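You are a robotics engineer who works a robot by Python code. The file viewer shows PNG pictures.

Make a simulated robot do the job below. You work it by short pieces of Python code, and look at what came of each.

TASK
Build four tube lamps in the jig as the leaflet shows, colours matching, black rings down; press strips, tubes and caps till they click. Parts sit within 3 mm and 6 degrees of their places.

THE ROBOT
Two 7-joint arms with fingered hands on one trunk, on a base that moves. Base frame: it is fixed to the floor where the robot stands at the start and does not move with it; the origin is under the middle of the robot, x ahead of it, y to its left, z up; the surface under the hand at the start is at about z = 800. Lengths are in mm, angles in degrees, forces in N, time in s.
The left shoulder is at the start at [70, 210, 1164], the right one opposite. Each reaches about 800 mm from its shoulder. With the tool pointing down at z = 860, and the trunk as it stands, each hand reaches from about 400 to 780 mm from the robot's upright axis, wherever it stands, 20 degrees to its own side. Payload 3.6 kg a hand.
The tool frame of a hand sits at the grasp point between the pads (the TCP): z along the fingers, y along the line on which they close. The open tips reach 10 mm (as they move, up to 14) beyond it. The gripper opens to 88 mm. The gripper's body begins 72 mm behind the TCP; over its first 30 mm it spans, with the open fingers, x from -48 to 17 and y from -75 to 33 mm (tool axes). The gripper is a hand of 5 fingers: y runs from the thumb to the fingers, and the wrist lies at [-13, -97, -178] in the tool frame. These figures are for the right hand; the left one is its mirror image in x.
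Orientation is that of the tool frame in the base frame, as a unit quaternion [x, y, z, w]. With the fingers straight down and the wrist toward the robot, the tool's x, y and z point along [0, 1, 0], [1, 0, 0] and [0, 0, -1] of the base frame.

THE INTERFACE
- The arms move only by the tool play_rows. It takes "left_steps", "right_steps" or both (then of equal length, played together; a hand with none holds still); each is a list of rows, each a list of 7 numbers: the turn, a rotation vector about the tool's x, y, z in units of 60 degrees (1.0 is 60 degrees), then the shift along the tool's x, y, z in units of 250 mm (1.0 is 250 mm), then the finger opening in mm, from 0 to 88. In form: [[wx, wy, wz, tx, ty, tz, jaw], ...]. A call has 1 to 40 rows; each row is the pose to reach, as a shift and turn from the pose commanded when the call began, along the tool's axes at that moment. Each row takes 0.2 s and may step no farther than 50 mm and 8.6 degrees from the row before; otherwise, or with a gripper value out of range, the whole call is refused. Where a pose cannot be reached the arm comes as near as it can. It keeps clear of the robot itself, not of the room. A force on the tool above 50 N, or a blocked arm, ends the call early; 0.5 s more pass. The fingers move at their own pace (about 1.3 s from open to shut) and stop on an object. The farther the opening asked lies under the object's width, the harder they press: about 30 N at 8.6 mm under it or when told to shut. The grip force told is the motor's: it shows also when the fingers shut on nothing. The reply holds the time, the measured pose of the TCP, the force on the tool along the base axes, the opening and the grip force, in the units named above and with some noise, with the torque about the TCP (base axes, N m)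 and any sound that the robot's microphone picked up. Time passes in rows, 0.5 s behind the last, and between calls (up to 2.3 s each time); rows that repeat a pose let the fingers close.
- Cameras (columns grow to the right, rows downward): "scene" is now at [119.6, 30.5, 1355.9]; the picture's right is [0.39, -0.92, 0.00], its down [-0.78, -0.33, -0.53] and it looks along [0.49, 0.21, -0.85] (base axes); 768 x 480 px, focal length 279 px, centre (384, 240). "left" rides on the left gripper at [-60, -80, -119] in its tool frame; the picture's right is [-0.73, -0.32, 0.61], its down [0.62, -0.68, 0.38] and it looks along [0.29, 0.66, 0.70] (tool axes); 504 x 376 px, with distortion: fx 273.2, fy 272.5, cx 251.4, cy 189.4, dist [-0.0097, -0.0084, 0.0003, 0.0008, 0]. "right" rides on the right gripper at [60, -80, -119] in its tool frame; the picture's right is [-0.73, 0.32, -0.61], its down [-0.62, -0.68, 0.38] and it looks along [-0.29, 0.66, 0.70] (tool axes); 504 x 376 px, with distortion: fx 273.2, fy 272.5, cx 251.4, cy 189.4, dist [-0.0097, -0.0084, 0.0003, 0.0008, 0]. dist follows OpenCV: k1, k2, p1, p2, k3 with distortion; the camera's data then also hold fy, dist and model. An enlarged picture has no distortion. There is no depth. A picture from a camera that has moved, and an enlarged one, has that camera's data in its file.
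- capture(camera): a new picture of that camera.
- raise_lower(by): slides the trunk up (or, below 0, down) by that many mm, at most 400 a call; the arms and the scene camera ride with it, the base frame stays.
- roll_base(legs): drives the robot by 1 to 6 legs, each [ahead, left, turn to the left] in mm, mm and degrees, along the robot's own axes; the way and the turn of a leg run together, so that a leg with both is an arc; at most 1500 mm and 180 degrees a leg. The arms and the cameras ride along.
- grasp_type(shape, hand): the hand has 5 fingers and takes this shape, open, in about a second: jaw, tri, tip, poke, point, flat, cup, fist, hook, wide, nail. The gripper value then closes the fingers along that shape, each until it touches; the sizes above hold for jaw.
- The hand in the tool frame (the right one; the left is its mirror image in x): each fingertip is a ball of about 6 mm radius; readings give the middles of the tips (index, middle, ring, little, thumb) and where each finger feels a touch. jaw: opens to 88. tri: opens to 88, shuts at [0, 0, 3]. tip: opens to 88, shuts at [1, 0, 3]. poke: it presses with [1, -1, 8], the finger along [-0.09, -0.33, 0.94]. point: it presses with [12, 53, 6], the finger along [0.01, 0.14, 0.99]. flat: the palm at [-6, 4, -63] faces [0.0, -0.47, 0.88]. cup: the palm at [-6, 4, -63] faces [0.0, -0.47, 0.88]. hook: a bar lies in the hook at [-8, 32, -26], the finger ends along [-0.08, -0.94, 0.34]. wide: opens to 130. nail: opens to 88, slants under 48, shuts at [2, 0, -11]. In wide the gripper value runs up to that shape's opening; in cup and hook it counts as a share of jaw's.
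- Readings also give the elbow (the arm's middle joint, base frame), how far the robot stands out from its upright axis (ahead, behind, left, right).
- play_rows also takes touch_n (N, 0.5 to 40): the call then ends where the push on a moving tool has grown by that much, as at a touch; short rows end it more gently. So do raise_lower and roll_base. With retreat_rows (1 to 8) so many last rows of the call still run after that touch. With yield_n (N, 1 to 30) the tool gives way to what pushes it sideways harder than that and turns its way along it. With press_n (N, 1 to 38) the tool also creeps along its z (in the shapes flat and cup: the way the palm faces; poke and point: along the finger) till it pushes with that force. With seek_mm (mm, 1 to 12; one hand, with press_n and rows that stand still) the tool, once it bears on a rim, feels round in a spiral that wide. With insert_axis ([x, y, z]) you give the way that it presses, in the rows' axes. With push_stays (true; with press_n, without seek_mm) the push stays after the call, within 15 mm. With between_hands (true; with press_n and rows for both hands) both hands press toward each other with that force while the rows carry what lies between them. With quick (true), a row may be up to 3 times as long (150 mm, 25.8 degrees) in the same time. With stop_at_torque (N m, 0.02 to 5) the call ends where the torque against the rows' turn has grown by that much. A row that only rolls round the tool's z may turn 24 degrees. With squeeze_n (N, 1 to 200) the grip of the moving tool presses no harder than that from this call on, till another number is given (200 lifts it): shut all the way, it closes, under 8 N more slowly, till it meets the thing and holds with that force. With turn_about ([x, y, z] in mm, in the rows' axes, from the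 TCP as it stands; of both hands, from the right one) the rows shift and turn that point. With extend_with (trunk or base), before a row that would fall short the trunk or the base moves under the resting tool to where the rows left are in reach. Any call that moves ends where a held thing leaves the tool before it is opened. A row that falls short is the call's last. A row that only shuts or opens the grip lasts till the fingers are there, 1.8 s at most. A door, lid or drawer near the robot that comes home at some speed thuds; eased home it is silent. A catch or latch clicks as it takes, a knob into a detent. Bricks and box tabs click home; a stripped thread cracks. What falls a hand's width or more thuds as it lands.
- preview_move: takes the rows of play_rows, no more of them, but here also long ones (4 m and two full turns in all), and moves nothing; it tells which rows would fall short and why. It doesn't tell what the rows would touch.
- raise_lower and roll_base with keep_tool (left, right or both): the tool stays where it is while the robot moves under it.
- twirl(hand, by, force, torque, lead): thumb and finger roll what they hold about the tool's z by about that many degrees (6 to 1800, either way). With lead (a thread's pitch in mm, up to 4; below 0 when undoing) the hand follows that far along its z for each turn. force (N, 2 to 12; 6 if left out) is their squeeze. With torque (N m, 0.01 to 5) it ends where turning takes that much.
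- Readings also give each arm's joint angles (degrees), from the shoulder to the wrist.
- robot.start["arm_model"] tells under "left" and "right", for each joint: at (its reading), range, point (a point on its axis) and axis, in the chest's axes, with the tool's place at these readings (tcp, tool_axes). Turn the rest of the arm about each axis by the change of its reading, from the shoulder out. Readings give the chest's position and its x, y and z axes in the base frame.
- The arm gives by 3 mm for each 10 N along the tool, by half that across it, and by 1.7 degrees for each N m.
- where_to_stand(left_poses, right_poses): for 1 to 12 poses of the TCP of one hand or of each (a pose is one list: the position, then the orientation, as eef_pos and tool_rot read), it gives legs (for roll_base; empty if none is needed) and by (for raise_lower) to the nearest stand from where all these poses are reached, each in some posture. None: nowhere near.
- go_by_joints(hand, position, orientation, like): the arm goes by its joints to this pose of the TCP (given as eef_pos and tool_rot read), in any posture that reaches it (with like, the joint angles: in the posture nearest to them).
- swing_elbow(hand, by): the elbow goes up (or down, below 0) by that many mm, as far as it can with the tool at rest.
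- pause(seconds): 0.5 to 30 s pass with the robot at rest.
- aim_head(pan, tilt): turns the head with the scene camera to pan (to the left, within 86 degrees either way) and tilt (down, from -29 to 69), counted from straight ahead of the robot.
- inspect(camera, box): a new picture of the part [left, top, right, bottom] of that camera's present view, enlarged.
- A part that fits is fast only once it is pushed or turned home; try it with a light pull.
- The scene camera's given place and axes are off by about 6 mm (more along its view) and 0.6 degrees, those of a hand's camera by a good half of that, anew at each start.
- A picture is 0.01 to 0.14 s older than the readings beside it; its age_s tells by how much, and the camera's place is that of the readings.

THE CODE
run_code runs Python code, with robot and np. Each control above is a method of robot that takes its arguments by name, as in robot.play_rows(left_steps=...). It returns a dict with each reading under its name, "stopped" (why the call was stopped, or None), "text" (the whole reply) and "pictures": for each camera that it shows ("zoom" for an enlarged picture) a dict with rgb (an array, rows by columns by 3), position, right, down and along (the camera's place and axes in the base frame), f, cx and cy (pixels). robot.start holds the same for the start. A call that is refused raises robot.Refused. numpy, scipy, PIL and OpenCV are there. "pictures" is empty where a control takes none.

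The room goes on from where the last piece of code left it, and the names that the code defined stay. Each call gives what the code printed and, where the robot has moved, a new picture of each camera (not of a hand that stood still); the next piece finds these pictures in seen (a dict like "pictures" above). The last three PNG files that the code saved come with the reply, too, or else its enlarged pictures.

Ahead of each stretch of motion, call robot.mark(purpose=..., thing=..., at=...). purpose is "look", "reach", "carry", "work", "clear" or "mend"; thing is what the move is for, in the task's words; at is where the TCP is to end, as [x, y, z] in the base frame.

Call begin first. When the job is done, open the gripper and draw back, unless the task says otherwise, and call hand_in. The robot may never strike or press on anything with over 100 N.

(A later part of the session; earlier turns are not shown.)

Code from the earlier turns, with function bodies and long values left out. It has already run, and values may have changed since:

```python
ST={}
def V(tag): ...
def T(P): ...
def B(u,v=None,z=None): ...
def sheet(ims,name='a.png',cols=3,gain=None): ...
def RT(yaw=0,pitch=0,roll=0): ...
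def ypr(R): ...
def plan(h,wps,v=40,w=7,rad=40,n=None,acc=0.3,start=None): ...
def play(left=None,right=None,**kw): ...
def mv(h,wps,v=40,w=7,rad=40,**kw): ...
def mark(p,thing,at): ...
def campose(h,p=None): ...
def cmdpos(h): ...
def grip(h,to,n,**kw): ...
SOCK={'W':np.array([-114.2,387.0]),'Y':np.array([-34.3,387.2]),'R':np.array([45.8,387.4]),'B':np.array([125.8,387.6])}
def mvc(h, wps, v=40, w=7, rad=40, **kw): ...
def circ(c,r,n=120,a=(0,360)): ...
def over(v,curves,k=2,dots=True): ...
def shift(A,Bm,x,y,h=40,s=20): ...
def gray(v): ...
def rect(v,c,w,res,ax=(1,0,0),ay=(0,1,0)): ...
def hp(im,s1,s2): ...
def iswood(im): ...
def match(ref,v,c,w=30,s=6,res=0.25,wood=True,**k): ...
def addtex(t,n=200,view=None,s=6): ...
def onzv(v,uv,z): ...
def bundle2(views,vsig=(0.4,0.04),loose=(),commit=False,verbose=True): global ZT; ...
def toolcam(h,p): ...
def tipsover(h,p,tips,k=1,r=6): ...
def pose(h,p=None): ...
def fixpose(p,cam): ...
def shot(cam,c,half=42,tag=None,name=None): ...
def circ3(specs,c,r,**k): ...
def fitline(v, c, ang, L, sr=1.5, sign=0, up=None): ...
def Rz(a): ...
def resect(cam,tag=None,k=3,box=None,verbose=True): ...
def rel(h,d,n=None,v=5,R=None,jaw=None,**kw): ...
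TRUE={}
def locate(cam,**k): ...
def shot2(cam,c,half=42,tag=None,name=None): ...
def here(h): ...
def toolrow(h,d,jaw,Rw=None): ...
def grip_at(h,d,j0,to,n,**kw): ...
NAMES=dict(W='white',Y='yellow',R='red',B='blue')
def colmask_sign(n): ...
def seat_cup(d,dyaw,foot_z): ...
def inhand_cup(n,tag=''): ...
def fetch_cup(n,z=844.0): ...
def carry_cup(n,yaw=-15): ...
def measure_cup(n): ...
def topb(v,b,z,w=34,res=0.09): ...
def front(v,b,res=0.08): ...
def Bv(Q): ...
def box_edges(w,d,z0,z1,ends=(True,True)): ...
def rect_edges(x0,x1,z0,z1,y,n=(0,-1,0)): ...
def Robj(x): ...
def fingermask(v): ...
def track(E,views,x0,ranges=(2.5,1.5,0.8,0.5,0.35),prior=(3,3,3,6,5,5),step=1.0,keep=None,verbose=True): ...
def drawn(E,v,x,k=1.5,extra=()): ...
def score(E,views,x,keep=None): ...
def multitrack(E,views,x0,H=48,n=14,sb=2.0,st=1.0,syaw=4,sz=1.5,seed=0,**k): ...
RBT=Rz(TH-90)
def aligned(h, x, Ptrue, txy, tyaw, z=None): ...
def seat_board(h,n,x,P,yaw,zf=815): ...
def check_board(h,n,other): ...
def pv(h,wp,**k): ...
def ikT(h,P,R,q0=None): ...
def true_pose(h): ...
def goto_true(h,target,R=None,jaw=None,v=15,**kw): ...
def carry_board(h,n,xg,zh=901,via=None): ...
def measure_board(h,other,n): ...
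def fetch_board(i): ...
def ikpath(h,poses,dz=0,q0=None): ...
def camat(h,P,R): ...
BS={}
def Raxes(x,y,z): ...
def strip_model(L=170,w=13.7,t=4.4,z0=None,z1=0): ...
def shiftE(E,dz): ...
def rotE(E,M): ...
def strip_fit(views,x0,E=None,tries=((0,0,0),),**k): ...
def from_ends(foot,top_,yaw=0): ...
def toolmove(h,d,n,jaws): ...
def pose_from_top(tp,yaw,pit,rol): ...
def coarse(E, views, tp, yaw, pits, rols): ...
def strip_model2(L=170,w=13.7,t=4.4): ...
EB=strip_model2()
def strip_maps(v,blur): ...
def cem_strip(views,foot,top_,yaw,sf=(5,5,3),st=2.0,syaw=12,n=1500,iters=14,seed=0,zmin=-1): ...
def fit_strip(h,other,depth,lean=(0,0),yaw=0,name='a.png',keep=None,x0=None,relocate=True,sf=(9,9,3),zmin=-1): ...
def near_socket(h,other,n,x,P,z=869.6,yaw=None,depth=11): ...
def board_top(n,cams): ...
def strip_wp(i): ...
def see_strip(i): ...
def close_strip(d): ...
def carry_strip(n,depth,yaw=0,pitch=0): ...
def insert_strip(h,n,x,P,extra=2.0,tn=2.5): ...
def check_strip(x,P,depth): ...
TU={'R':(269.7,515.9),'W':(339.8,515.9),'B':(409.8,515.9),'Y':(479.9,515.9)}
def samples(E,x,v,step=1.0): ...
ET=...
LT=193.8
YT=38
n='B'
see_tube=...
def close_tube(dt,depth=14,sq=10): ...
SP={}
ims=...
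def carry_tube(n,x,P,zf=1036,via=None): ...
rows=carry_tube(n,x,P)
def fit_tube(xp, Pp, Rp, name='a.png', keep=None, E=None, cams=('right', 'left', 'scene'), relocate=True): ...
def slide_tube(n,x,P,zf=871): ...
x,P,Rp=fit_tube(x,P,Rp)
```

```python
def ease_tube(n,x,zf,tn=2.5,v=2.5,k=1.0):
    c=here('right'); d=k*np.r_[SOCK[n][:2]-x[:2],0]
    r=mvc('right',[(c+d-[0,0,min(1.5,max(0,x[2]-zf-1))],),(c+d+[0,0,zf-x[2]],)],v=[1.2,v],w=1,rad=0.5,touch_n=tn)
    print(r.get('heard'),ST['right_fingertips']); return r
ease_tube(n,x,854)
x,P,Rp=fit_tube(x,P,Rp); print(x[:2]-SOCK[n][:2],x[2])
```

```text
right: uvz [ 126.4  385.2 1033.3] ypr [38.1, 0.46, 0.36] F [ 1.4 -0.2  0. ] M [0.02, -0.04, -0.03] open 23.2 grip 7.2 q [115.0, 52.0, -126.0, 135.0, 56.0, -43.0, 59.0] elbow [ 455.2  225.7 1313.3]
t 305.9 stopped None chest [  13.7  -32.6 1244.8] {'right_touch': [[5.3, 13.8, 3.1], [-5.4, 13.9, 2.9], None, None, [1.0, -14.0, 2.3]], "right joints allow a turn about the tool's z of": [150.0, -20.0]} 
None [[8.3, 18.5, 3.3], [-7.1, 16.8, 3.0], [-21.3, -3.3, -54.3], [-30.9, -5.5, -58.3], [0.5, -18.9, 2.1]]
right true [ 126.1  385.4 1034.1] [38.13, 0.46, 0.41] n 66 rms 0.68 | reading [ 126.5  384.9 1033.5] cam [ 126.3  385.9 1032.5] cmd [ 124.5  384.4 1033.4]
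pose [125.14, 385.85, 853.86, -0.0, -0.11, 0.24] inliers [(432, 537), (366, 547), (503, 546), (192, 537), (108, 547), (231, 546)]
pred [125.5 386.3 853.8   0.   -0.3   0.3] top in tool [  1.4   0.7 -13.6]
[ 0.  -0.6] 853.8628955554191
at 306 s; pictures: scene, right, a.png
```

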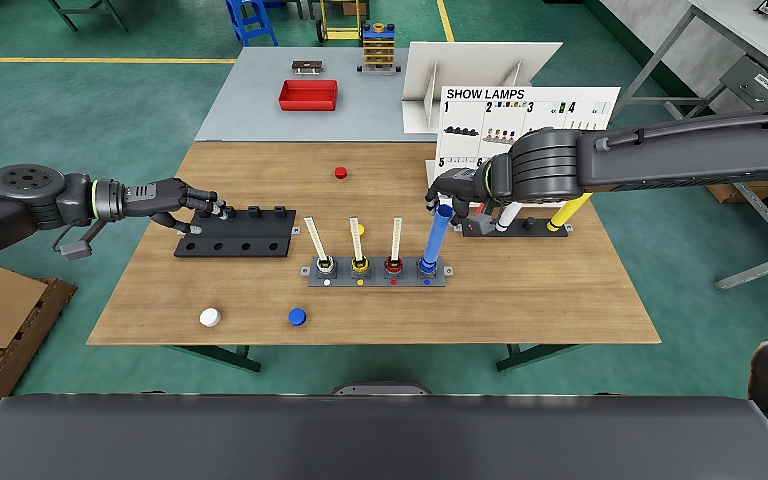

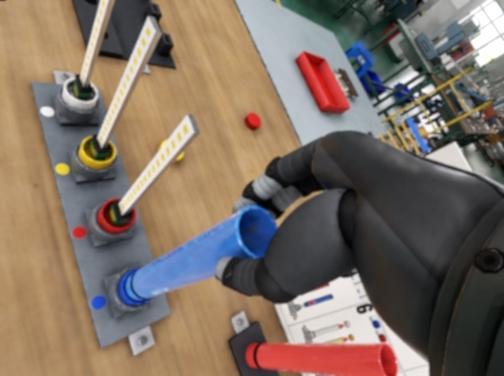

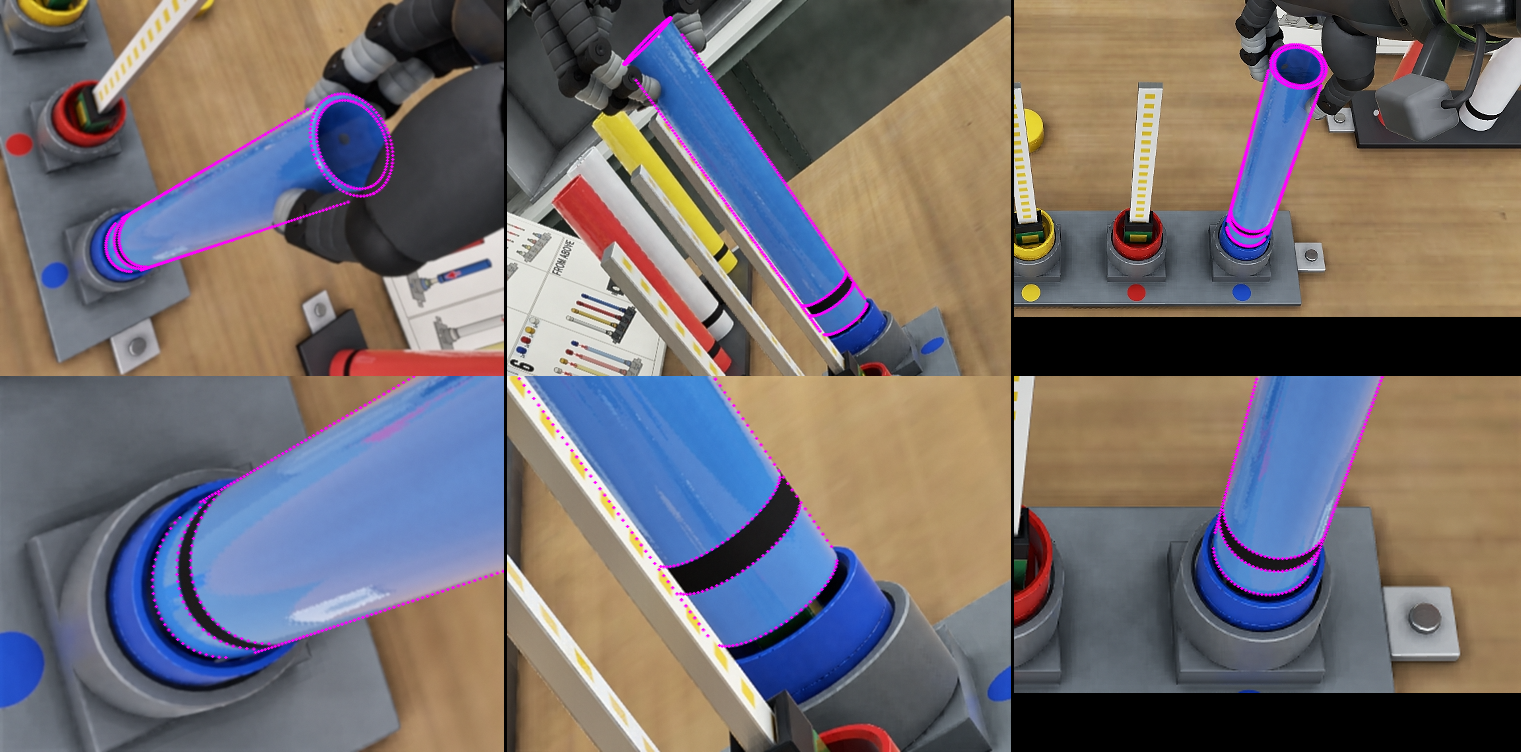

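```python
mark('work','blue tube',[*SOCK[n][:2],1018])
ease_tube(n,x,834.5,tn=5,v=2)
keepT=lambda vi,Pp,W:W[:,2]>853
x,P,Rp=fit_tube(x,P,Rp,keep=keepT); print(x[:2]-SOCK[n][:2],x[2])
```

```text
right: uvz [ 124.7  385.5 1018.6] ypr [38.17, 0.48, 0.39] F [1.  0.3 0.9] M [0.01, 0.03, -0.03] open 24.3 grip 10.1 q [112.0, 52.0, -126.0, 134.0, 52.0, -43.0, 61.0] elbow [ 457.8  229.8 1306.1]
t 308.9 stopped stopped in row 12 (right hand): the force on the tool changed by as much as was asked; the commanded pose now lies on the row's line, as far along as the tool got chest [  13.7  -32.6 1244.7] {'right_touch': [[4.6, 15.8, 2.7], [-4.8, 13.8, 2.4], None, None, [-0.1, -13.7, 2.7]], "right joints allow a turn about the tool's z of": [140.0, -20.0], 'heard': 'snap', 'stopped in row 12 (right hand)': "the force on the tool changed by as much as was asked; the commanded pose now lies on the row's line, as far along as the tool got"} 
snap [[6.9, 18.7, 3.0], [-7.1, 16.8, 3.0], [-21.3, -3.3, -54.3], [-30.9, -5.5, -58.3], [0.9, -17.5, 2.0]]
right true [ 125.2  385.4 1019.2] [38.14, 0.49, 0.4] n 59 rms 0.68 | reading [ 125.   385.2 1018.4] cam [ 124.1  386.4 1019.2] cmd [ 125.1  384.8 1019.3]
pose [125.11, 385.89, 839.86, 0.0, -0.38, 0.09] inliers [(358, 486), (319, 494), (449, 492), (156, 486), (86, 494), (182, 492)]
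pred [124.2 386.  839.    0.   -0.1   0.3] top in tool [  1.1   1.1 -14.4]
[-0.  -0.5] 839.8588421364003
at 309 s; pictures: scene, right, a.png
```

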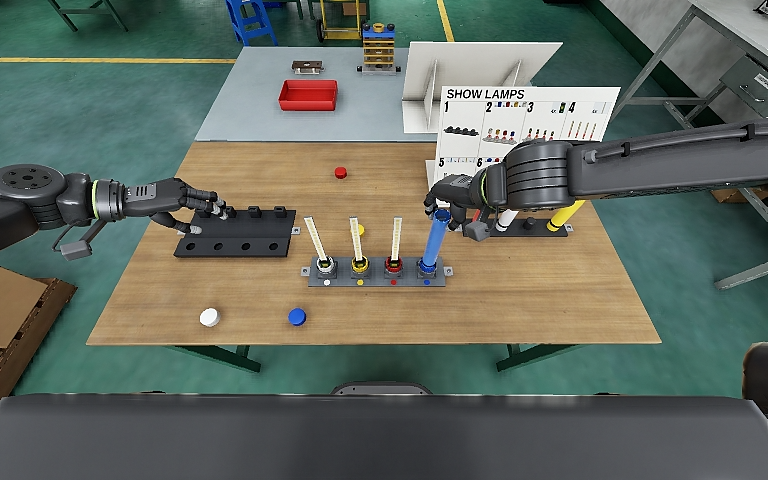

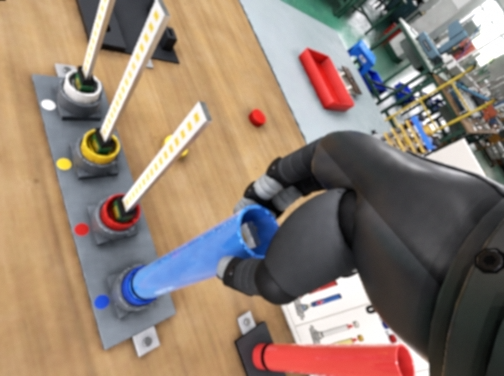

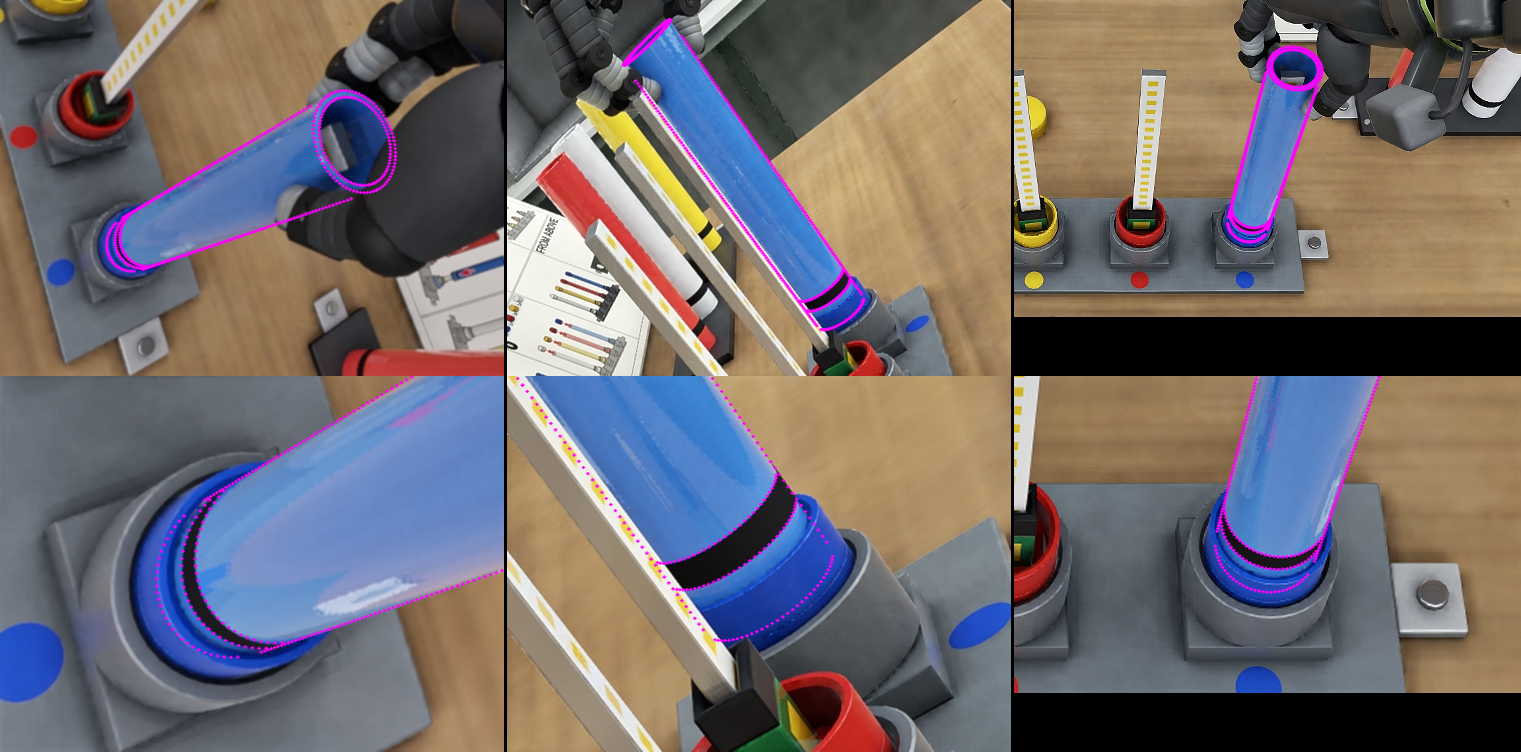

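```python
def next_tube(n_old,n_new):
    c=here('right'); mark('clear',NAMES[n_old]+' tube',[c[0],c[1],1062])
    play(right=[toolrow('right',[0,0,0],36),toolrow('right',[0,0,0],48),toolrow('right',[0,0,1],48)])
    g=np.r_[TU[n_new],988.5]+[-0.3,0.3,0]; mark('reach',NAMES[n_new]+' tube',g)
    wr=[([c[0],c[1],1068],None,48),([*(g[:2]-[30,22]),1064],RT(YT),48),([*g[:2],1035],),(g,)]
    rows=plan('right',wr,v=[12,38,22,10],w=5,rad=[12,25,12],acc=0.2,start=(cmdpos('right'),pose('right')[1])); print(len(rows))
    t=robot.preview_move(right_steps=rows)['text']; print(t[:60])
    assert t.startswith('every')
    play(right=rows); locate('right'); return see_tube(n_new)
print(NAMES)
dt=next_tube('B','R'); n='R'
```

```text
{'W': 'white', 'Y': 'yellow', 'R': 'red', 'B': 'blue'}
right: uvz [ 125.3  385.2 1019.7] ypr [38.05, 0.41, 0.4] F [-0.2  0.2  0.5] M [-0.04, 0.02, 0.01] open 47.1 grip 0.1 q [112.0, 52.0, -126.0, 135.0, 53.0, -43.0, 61.0] elbow [ 453.6  230.7 1308. ]
t 311.2 stopped None chest [  13.7  -32.7 1244.8] {"right joints allow a turn about the tool's z of": [140.0, -20.0]} 
18
every row is in reach
right fingertips at the last pose, as 
right: uvz [270.8 516.  987.8] ypr [37.87, -0.38, -0.15] F [-0.5 -0.7  0.5] M [-0.04, -0.01, 0.02] open 47.1 grip 0.1 q [104.0, 59.0, -124.0, 99.0, 96.0, -31.0, -2.0] elbow [ 480.7  209.6 1274.8]
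t 315.5 stopped None chest [  14.2  -32.5 1245. ] {"right joints allow a turn about the tool's z of": [0.0, -70.0]} 
right true [271.1 516.  988.6] [37.85, -0.36, -0.11] n 59 rms 0.76 | reading [270.7 515.5 987.7] cam [271.2 517.4 988.1] cmd [269.7 516.  988.9]
pose [270.13, 516.37, 807.58, 0.0, -0.04, 0.05] inliers [(274, 359), (320, 368)]
top [ 270.   516.2 1001.4] in tool [  0.8   0.7 -12.8] [[7.1, 30.4, 3.2], [-6.3, 30.6, 2.7], [-21.1, -6.2, -47.1], [-30.1, -7.3, -51.2], [-0.1, -31.0, 3.2]]
at 315 s; pictures: scene, right, a.png
```

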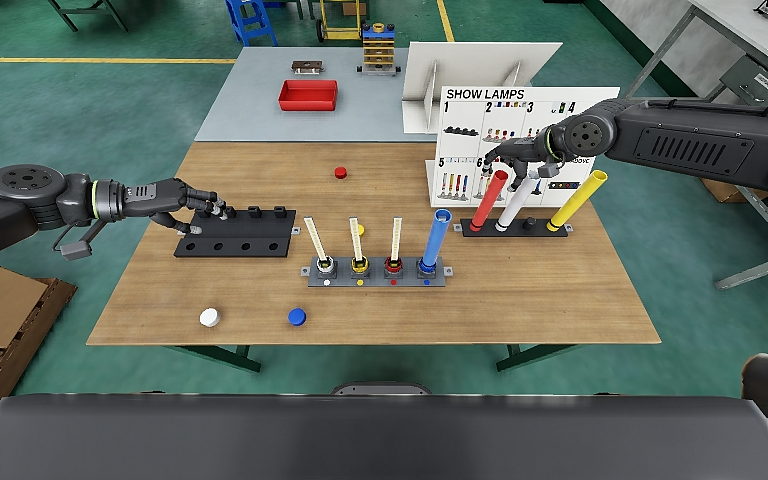

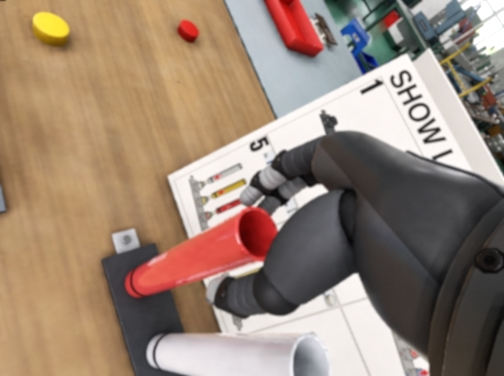

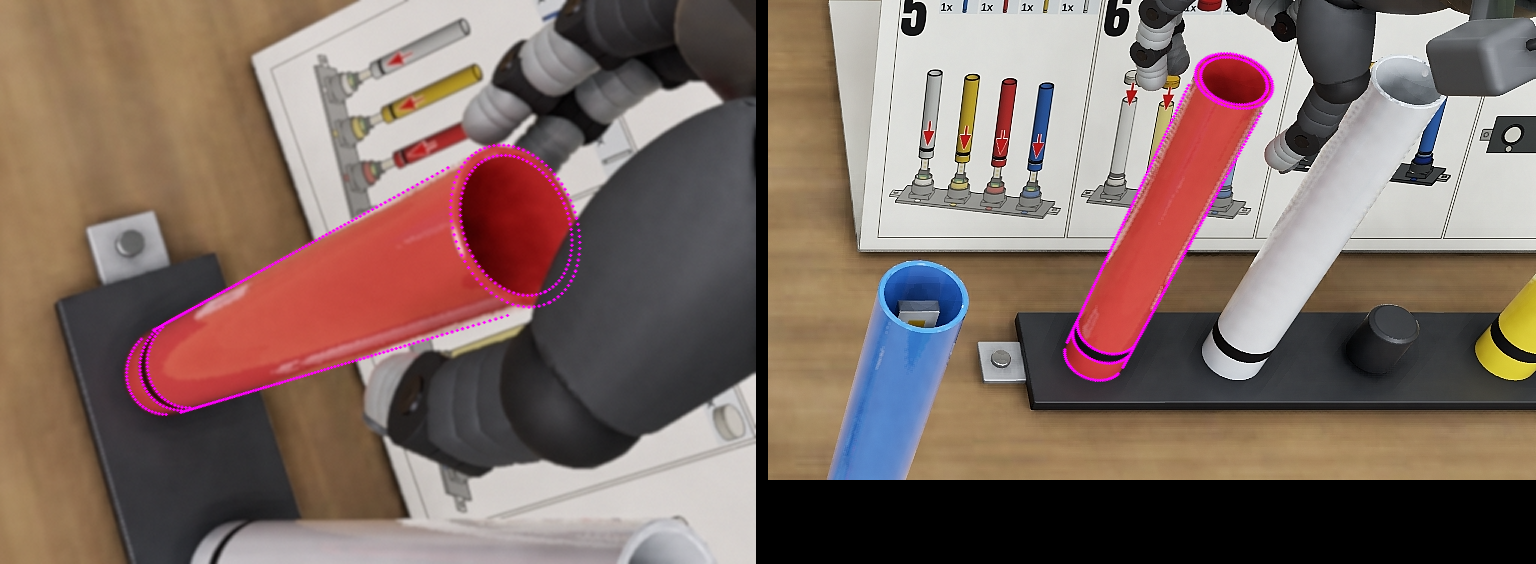

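```python
def take_tube(n,dt,vias):
    close_tube(dt)
    tch=ST.get('right_touch'); assert tch and sum(t is not None for t in tch)>=3
    locate('right'); P=true_pose('right'); Rp=TRUE['right'][1][1]; x=np.r_[TU[n][0]+0.3,TU[n][1]+0.4,807.6,0,0,0]
    t1,R1=aligned('right',x,P,SOCK[n][:2],0,z=1036); c=here('right'); mark('carry',NAMES[n]+' tube',[*SOCK[n][:2],1019])
    wp=[([c[0],c[1],c[2]+52],)]+[(np.array(v,float),) for v in vias]+[([t1[0],t1[1],t1[2]+14],R1),(t1,)]
    rows=plan('right',wp,v=[9]+[22]+[32]*(len(vias)-1)+[28,7],w=4,rad=[12]+[45]*len(vias)+[10],acc=0.15,start=(cmdpos('right'),pose('right')[1])); print(len(rows))
    t=robot.preview_move(right_steps=rows)['text']; print(t[:60]); assert t.startswith('every')
    play(right=rows); print(ST['right_fingertips'])
    return fit_tube(x,P,Rp)
x,P,Rp=take_tube('R',dt,[(262,504,1125),(190,462,1230)]); print(x[:2]-SOCK[n][:2],x[2])
```

```text
[0.7 0.3 1.2]
right: uvz [270.4 516.5 986.5] ypr [37.88, -0.38, -0.15] F [-0.5  0.2 -0.3] M [0.02, 0.01, -0.03] open 24.6 grip 9.5 q [104.0, 59.0, -124.0, 99.0, 96.0, -31.0, -2.0] elbow [ 476.6  209.8 1274.5]
t 317.5 stopped None chest [  14.2  -32.3 1245. ] {'left_mean force': [0.09, -0.31, 0.08], 'right_mean force': [0.17, -0.01, 0.58], 'right_touch': [[5.0, 13.5, 3.0], [-6.6, 13.9, 2.7], None, None, [0.8, -13.9, 2.0]], "right joints allow a turn about the tool's z of": [0.0, -70.0]} 
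[[7.2, 18.4, 3.1], [-8.6, 18.2, 3.3], [-20.4, -6.4, -48.6], [-29.8, -6.8, -54.4], [1.0, -17.7, 2.4]] [[5.0, 13.5, 3.0], [-6.6, 13.9, 2.7], None, None, [0.8, -13.9, 2.0]]
right true [270.2 516.1 986.8] [37.85, -0.37, -0.08] n 68 rms 0.71 | reading [270.6 516.4 986.7] cam [270.  516.7 986.1] cmd [269.1 515.9 986.9]
26
every row is in reach
right fingertips at the last pose, as 
right: uvz [  45.3  386.  1214.9] ypr [37.81, -0.37, -0.19] F [ 0.4  0.5 -1. ] M [0.0, -0.02, 0.02] open 23.1 grip 10.2 q [136.0, 37.0, -109.0, 123.0, 98.0, -54.0, 49.0] elbow [ 391.6  221.1 1424.1]
t 323.4 stopped None chest [  13.3  -32.6 1244.3] {'right_touch': [[6.0, 13.8, 3.6], [-6.0, 13.8, 2.6], None, None, [-0.3, -13.2, 1.9]], "right joints allow a turn about the tool's z of": [110.0, -100.0]} 
[[7.1, 15.8, 3.0], [-8.6, 16.9, 2.4], [-20.8, -3.9, -55.2], [-30.9, -5.3, -58.9], [1.2, -17.6, 2.2]]
right true [  45.4  386.1 1215.3] [37.84, -0.42, -0.11] n 93 rms 0.75 | reading [  45.2  386.  1215.3] cam [  45.7  386.2 1213.6] cmd [  46.2  386.1 1214.9]
pose [48.86, 384.02, 1035.98, -0.0, -1.15, -0.94] inliers [(351, 537), (156, 400), (280, 546), (140, 537), (144, 400), (145, 546)]
pred [  45.4  386.3 1036.1    0.    -0.1   -0. ] top in tool [ -0.3   1.  -14.4]
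[ 3.7 -2.5] 1035.9778679117876
at 323 s; pictures: scene, right, a.png
```

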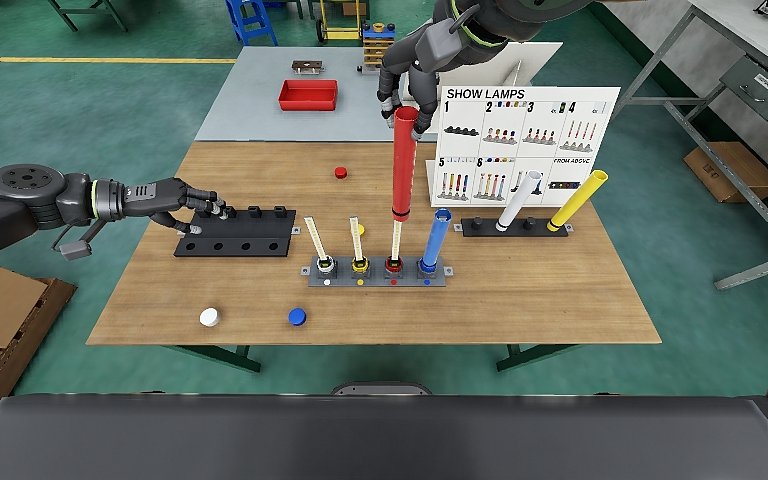

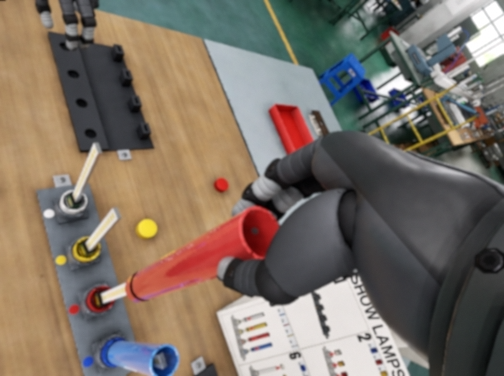

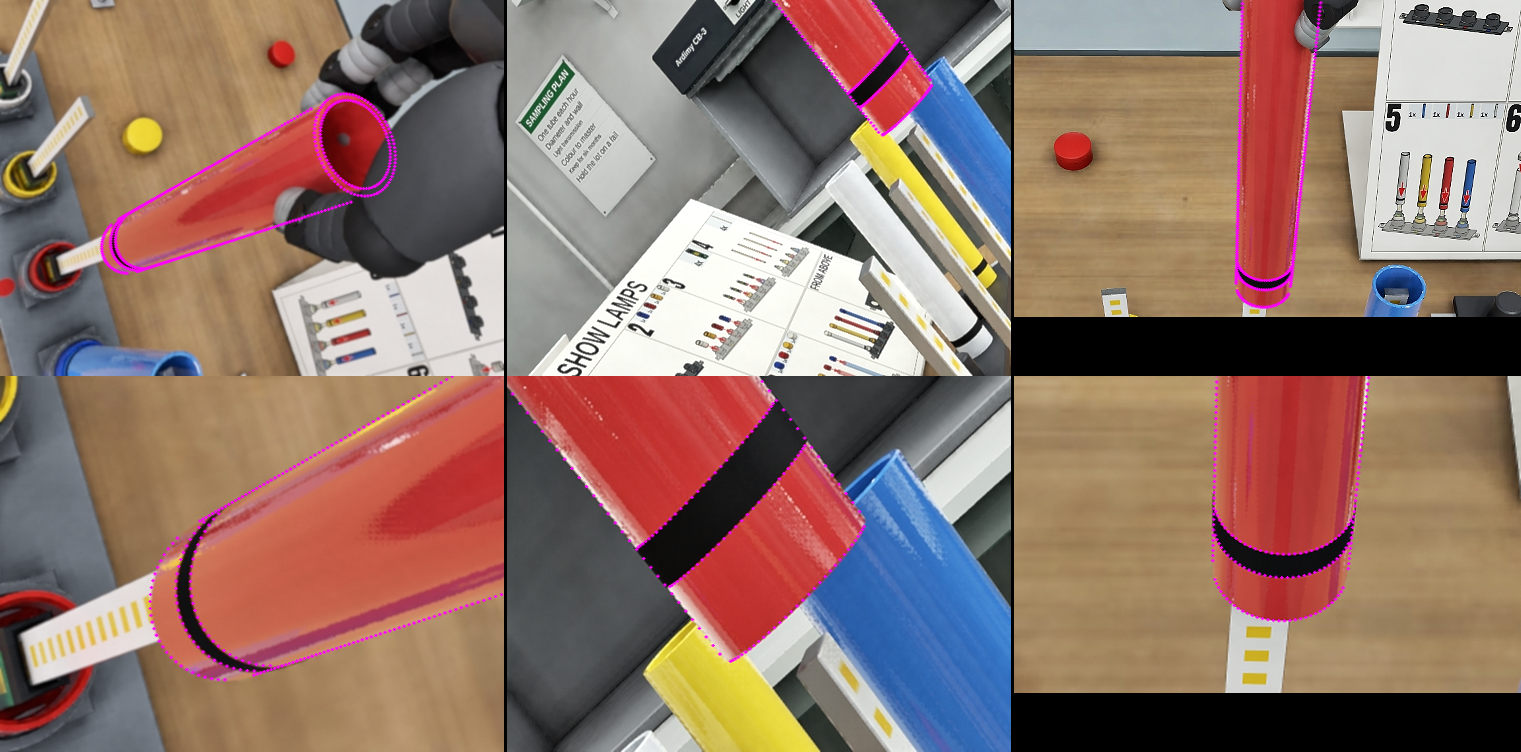

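```python
slide_tube(n,x,P)
x,P,Rp=fit_tube(x,P,Rp); print(x[:2]-SOCK[n][:2],x[:2]-BS[n][0][:2],x[2])
```

```text
21
right: uvz [  44.3  385.2 1050.4] ypr [37.87, 1.26, 0.35] F [ 0.   0.3 -0.7] M [-0.04, 0.01, 0.02] open 20.9 grip 10.0 q [116.0, 35.0, -121.0, 132.0, 55.0, -46.0, 76.0] elbow [ 381.1  277.2 1348.8]
t 328.0 stopped None chest [  13.3  -32.4 1244.5] {'right_touch': [[4.9, 12.8, 3.0], [-4.8, 12.9, 2.6], None, None, [0.3, -15.1, 2.7]], "right joints allow a turn about the tool's z of": [150.0, -20.0]} 
[[6.9, 16.7, 4.2], [-7.0, 17.5, 2.8], [-20.8, -3.9, -55.2], [-30.9, -5.3, -58.9], [0.2, -19.4, 2.7]]
right true [  45.1  385.2 1050.5] [37.83, 1.22, 0.43] n 57 rms 0.84 | reading [  44.2  385.5 1050.4] cam [  44.6  384.6 1050.2] cmd [  45.5  385.6 1050.6]
pose [44.0, 387.15, 870.68, -0.0, 0.38, 0.65] inliers [(397, 537), (344, 549), (401, 546), (97, 537), (140, 549), (206, 546)]
pred [ 44.1 386.2 871.1   0.    0.3   0. ] top in tool [  0.1  -0.  -14. ]
[-1.2  0.7] [-1.7 -0. ] 870.6758706317437
at 328 s; pictures: scene, right, a.png
```

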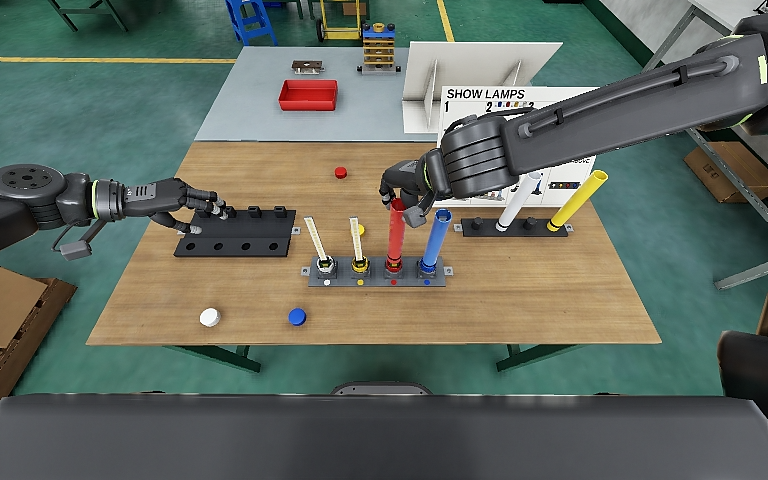

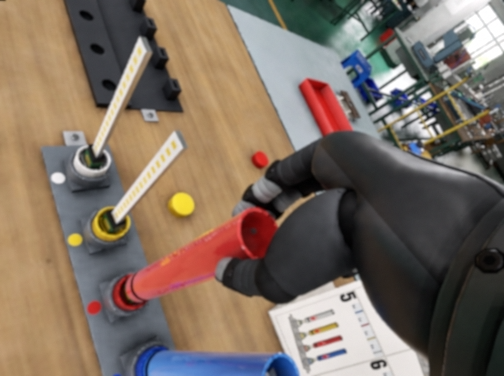

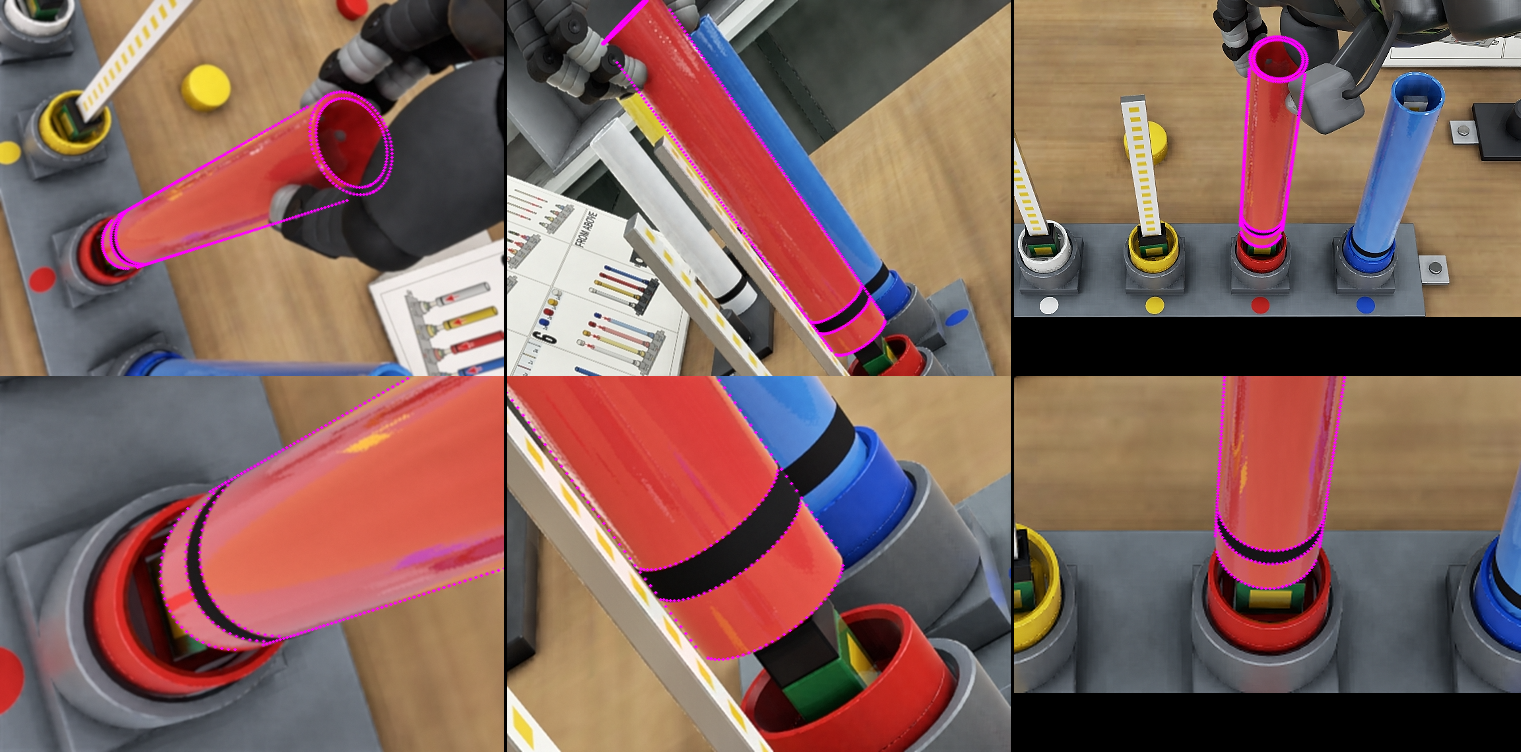

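```python
def press_tube(n,x,txy=None,zf=836,tn=5):
    txy=SOCK[n][:2] if txy is None else np.array(txy); c=here('right'); d=np.r_[txy-x[:2],0]
    mark('work',NAMES[n]+' tube',[*txy,c[2]+839.8-x[2]])
    r=mvc('right',[(c+d-[0,0,0.8],),(c+d+[0,0,zf-x[2]],)],v=[1.2,2.3],w=1,rad=0.5,touch_n=tn)
    print(r.get('heard'),ST['right_fingertips']); return r
r=press_tube(n,x,(45.6,386.4))
x,P,Rp=fit_tube(x,P,Rp,keep=keepT); print(x[:2]-SOCK[n][:2],x[2])
```

```text
right: uvz [  45.8  384.5 1047. ] ypr [37.84, 1.3, 0.4] F [-0.1 -0.3  0.3] M [-0.02, -0.02, -0.02] open 22.5 grip 9.8 q [116.0, 35.0, -121.0, 132.0, 54.0, -46.0, 76.0] elbow [ 385.8  276.5 1346.1]
t 330.0 stopped stopped in row 7 (right hand): the force on the tool changed by as much as was asked; the commanded pose now lies on the row's line, as far along as the tool got chest [  13.4  -32.4 1244.4] {'right_touch': [[4.3, 12.7, 3.1], [-4.9, 14.9, 3.1], None, None, [-0.5, -14.7, 2.8]], "right joints allow a turn about the tool's z of": [150.0, -20.0], 'stopped in row 7 (right hand)': "the force on the tool changed by as much as was asked; the commanded pose now lies on the row's line, as far along as the tool got"} 
None [[6.6, 15.7, 2.9], [-7.0, 17.5, 2.8], [-20.8, -3.9, -55.2], [-30.9, -5.3, -58.9], [-0.1, -19.2, 1.7]]
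right true [  47.   384.8 1047.1] [37.85, 1.28, 0.42] n 51 rms 0.83 | reading [  45.5  384.5 1047.3] cam [  47.   384.8 1046.1] cmd [  46.9  384.9 1045.3]
pose [40.98, 384.01, 867.99, -0.0, 1.91, -0.35] inliers [(415, 540), (273, 400), (419, 546), (159, 540), (133, 400), (218, 546)]
pred [ 45.8 386.9 867.3   0.    0.4   0.7] top in tool [ -0.5   0.4 -14.6]
[-4.2 -2.5] 867.9890565894407
at 330 s; pictures: scene, right, a.png
```

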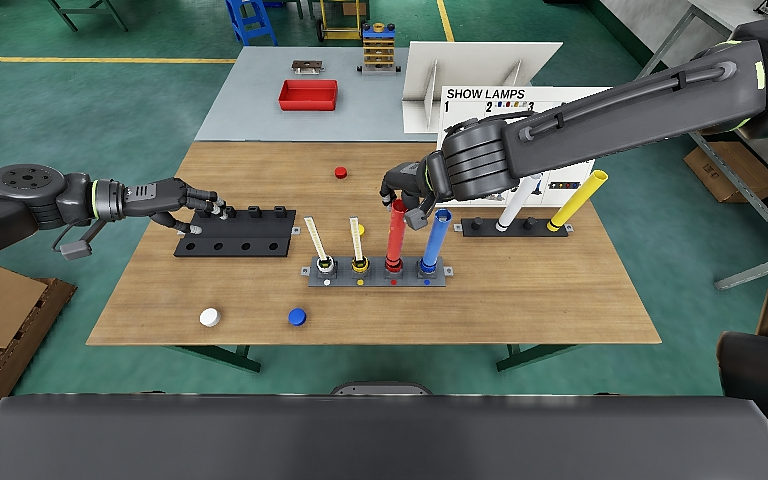

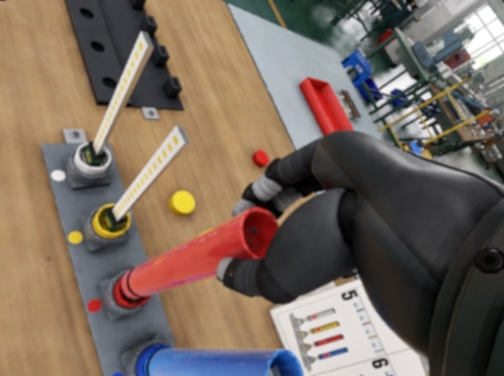

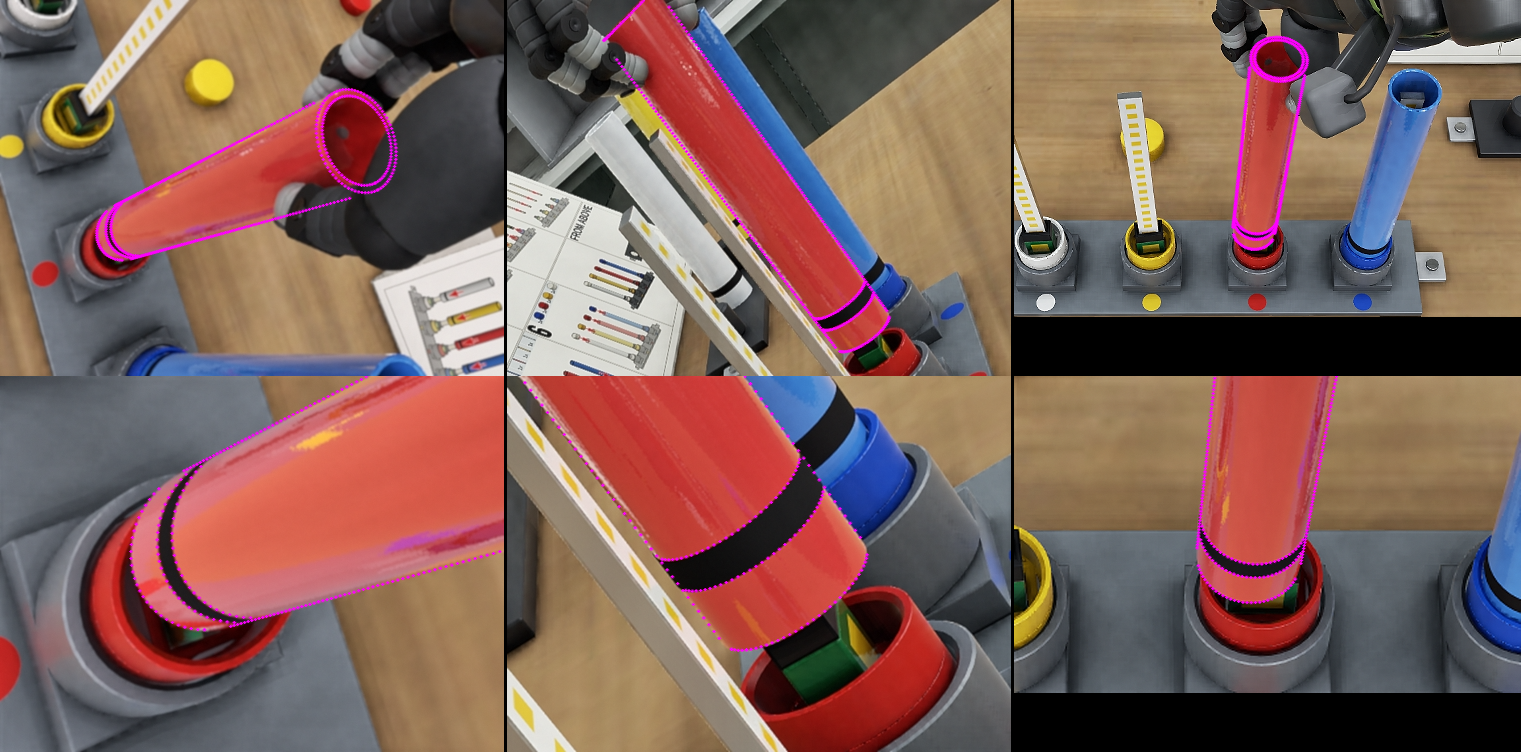

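```python
t1,R1=aligned('right',x,P,(45.7,386.6),x[3],z=870.0); c=T(pose('right')[0]); print(t1-c,ypr(R1))
mark('mend','red tube',t1)
mv('right',[(c+[0,0,2],),(t1,R1)],v=1.5,w=0.7,rad=0.5)
x,P,Rp=fit_tube(x,P,Rp); print(x[:2]-SOCK[n][:2],x[2],ST['right_fingertips'])
```

```text
[-1.3  1.5  2.1] [37.9  0.4 -1.3]
right: uvz [  46.4  386.1 1048.4] ypr [37.86, 0.61, -1.55] F [ 1.1 -0.5 -0.4] M [0.03, -0.03, 0.0] open 22.5 grip 10.2 q [116.0, 34.0, -121.0, 132.0, 55.0, -48.0, 76.0] elbow [ 378.9  279.8 1351.2]
t 332.1 stopped None chest [  13.3  -32.5 1244.5] {'right_touch': [[4.8, 13.3, 2.7], [-5.6, 14.3, 2.2], None, None, [-0.4, -15.0, 2.2]], "right joints allow a turn about the tool's z of": [150.0, -20.0]} 
right true [  46.7  386.7 1048.6] [37.84, 0.59, -1.54] n 52 rms 0.87 | reading [  46.6  385.7 1048.7] cam [  45.8  387.  1047.6] cmd [  45.9  386.6 1047.6]
pose [45.86, 387.04, 869.08, -0.0, 0.22, -0.01] inliers [(387, 537), (373, 546), (371, 546), (145, 537), (140, 546), (218, 546)]
pred [ 46.9 388.  869.4   0.   -0.1   0.3] top in tool [ -0.5   0.5 -14.3]
[0.7 0.6] 869.0763915691012 [[6.6, 15.7, 2.9], [-7.0, 17.5, 2.8], [-20.8, -3.9, -55.2], [-30.9, -5.3, -58.9], [-0.1, -19.2, 1.7]]
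at 332 s; pictures: scene, a.png
```

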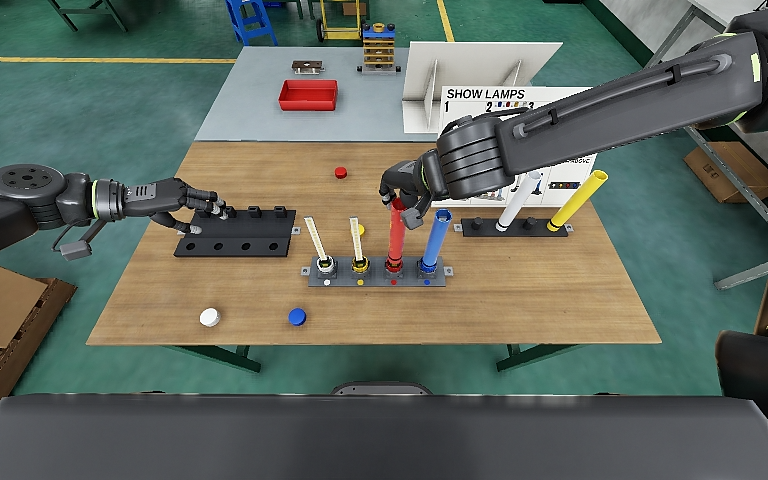

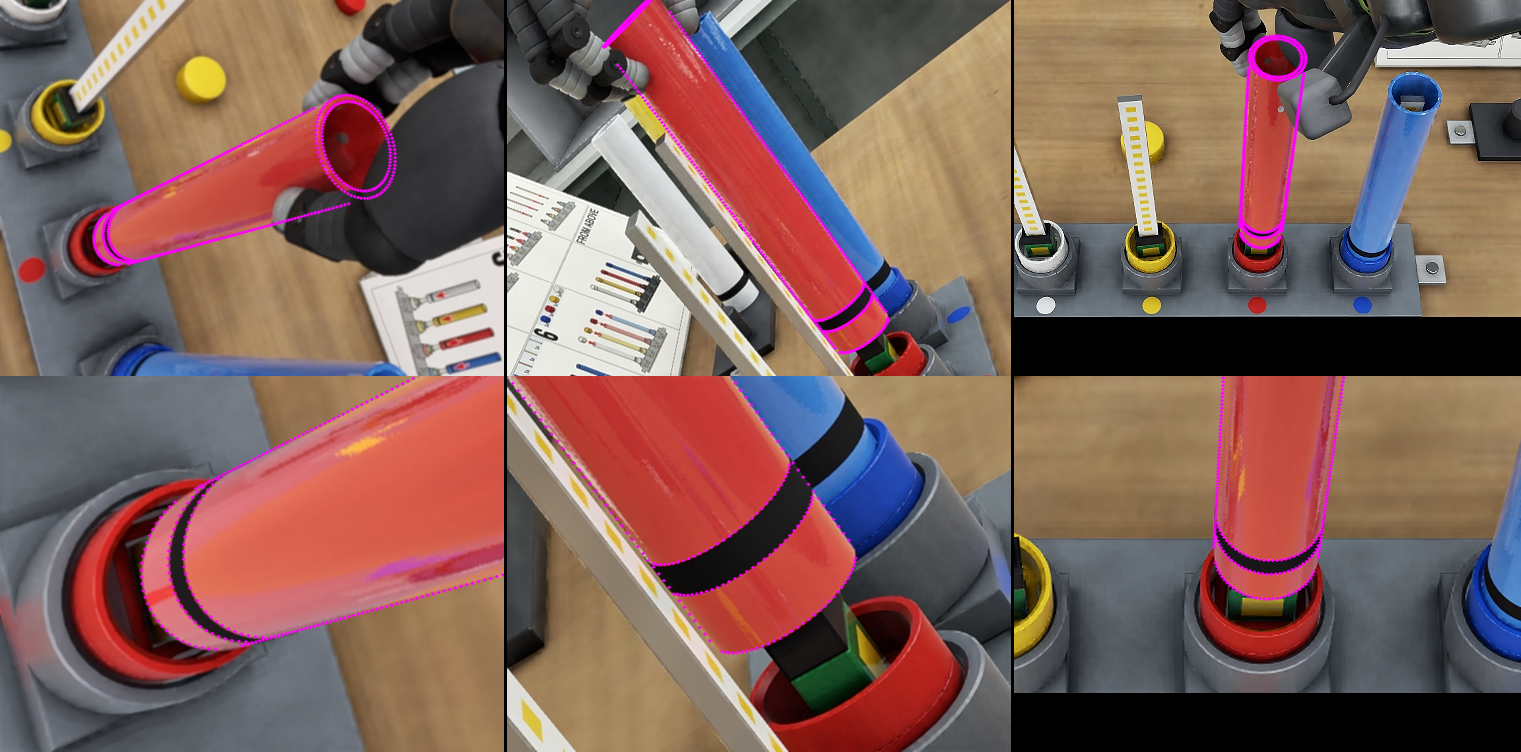

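```python
r=press_tube(n,x,x[:2],tn=4.5)
x,P,Rp=fit_tube(x,P,Rp,keep=keepT); print(x[:2]-SOCK[n][:2],x[2])
```

```text
right: uvz [  45.5  387.  1018.5] ypr [37.88, 0.61, -1.59] F [0.9 0.1 0.2] M [-0.0, 0.02, 0.01] open 22.5 grip 10.0 q [111.0, 33.0, -122.0, 131.0, 48.0, -49.0, 78.0] elbow [ 375.8  290.8 1325.6]
t 336.1 stopped stopped in row 18 (right hand): the force on the tool changed by as much as was asked; the commanded pose now lies on the row's line, as far along as the tool got chest [  13.8  -31.1 1244. ] {'right_touch': [[4.5, 12.8, 3.2], [-5.2, 13.9, 2.7], None, None, [0.1, -15.2, 1.6]], "right joints allow a turn about the tool's z of": [150.0, -30.0], 'heard': 'snap', 'stopped in row 18 (right hand)': "the force on the tool changed by as much as was asked; the commanded pose now lies on the row's line, as far along as the tool got"} 
snap [[6.6, 15.7, 2.9], [-7.0, 17.5, 2.8], [-20.8, -3.9, -55.2], [-30.9, -5.3, -58.9], [-0.1, -19.2, 1.7]]
right true [  46.3  386.3 1019.1] [37.86, 0.57, -1.52] n 42 rms 0.82 | reading [  45.7  387.  1018.5] cam [  45.   387.1 1018.5] cmd [  45.4  387.  1018.8]
pose [45.44, 386.81, 839.77, -0.0, 0.21, 0.07] inliers [(364, 488), (328, 492), (359, 492), (104, 488), (75, 492), (177, 492)]
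pred [ 45.5 386.5 839.6   0.    0.2  -0. ] top in tool [ -0.4   0.5 -14.5]
[0.2 0.3] 839.7664110199361
at 336 s; pictures: scene, right, a.png
```

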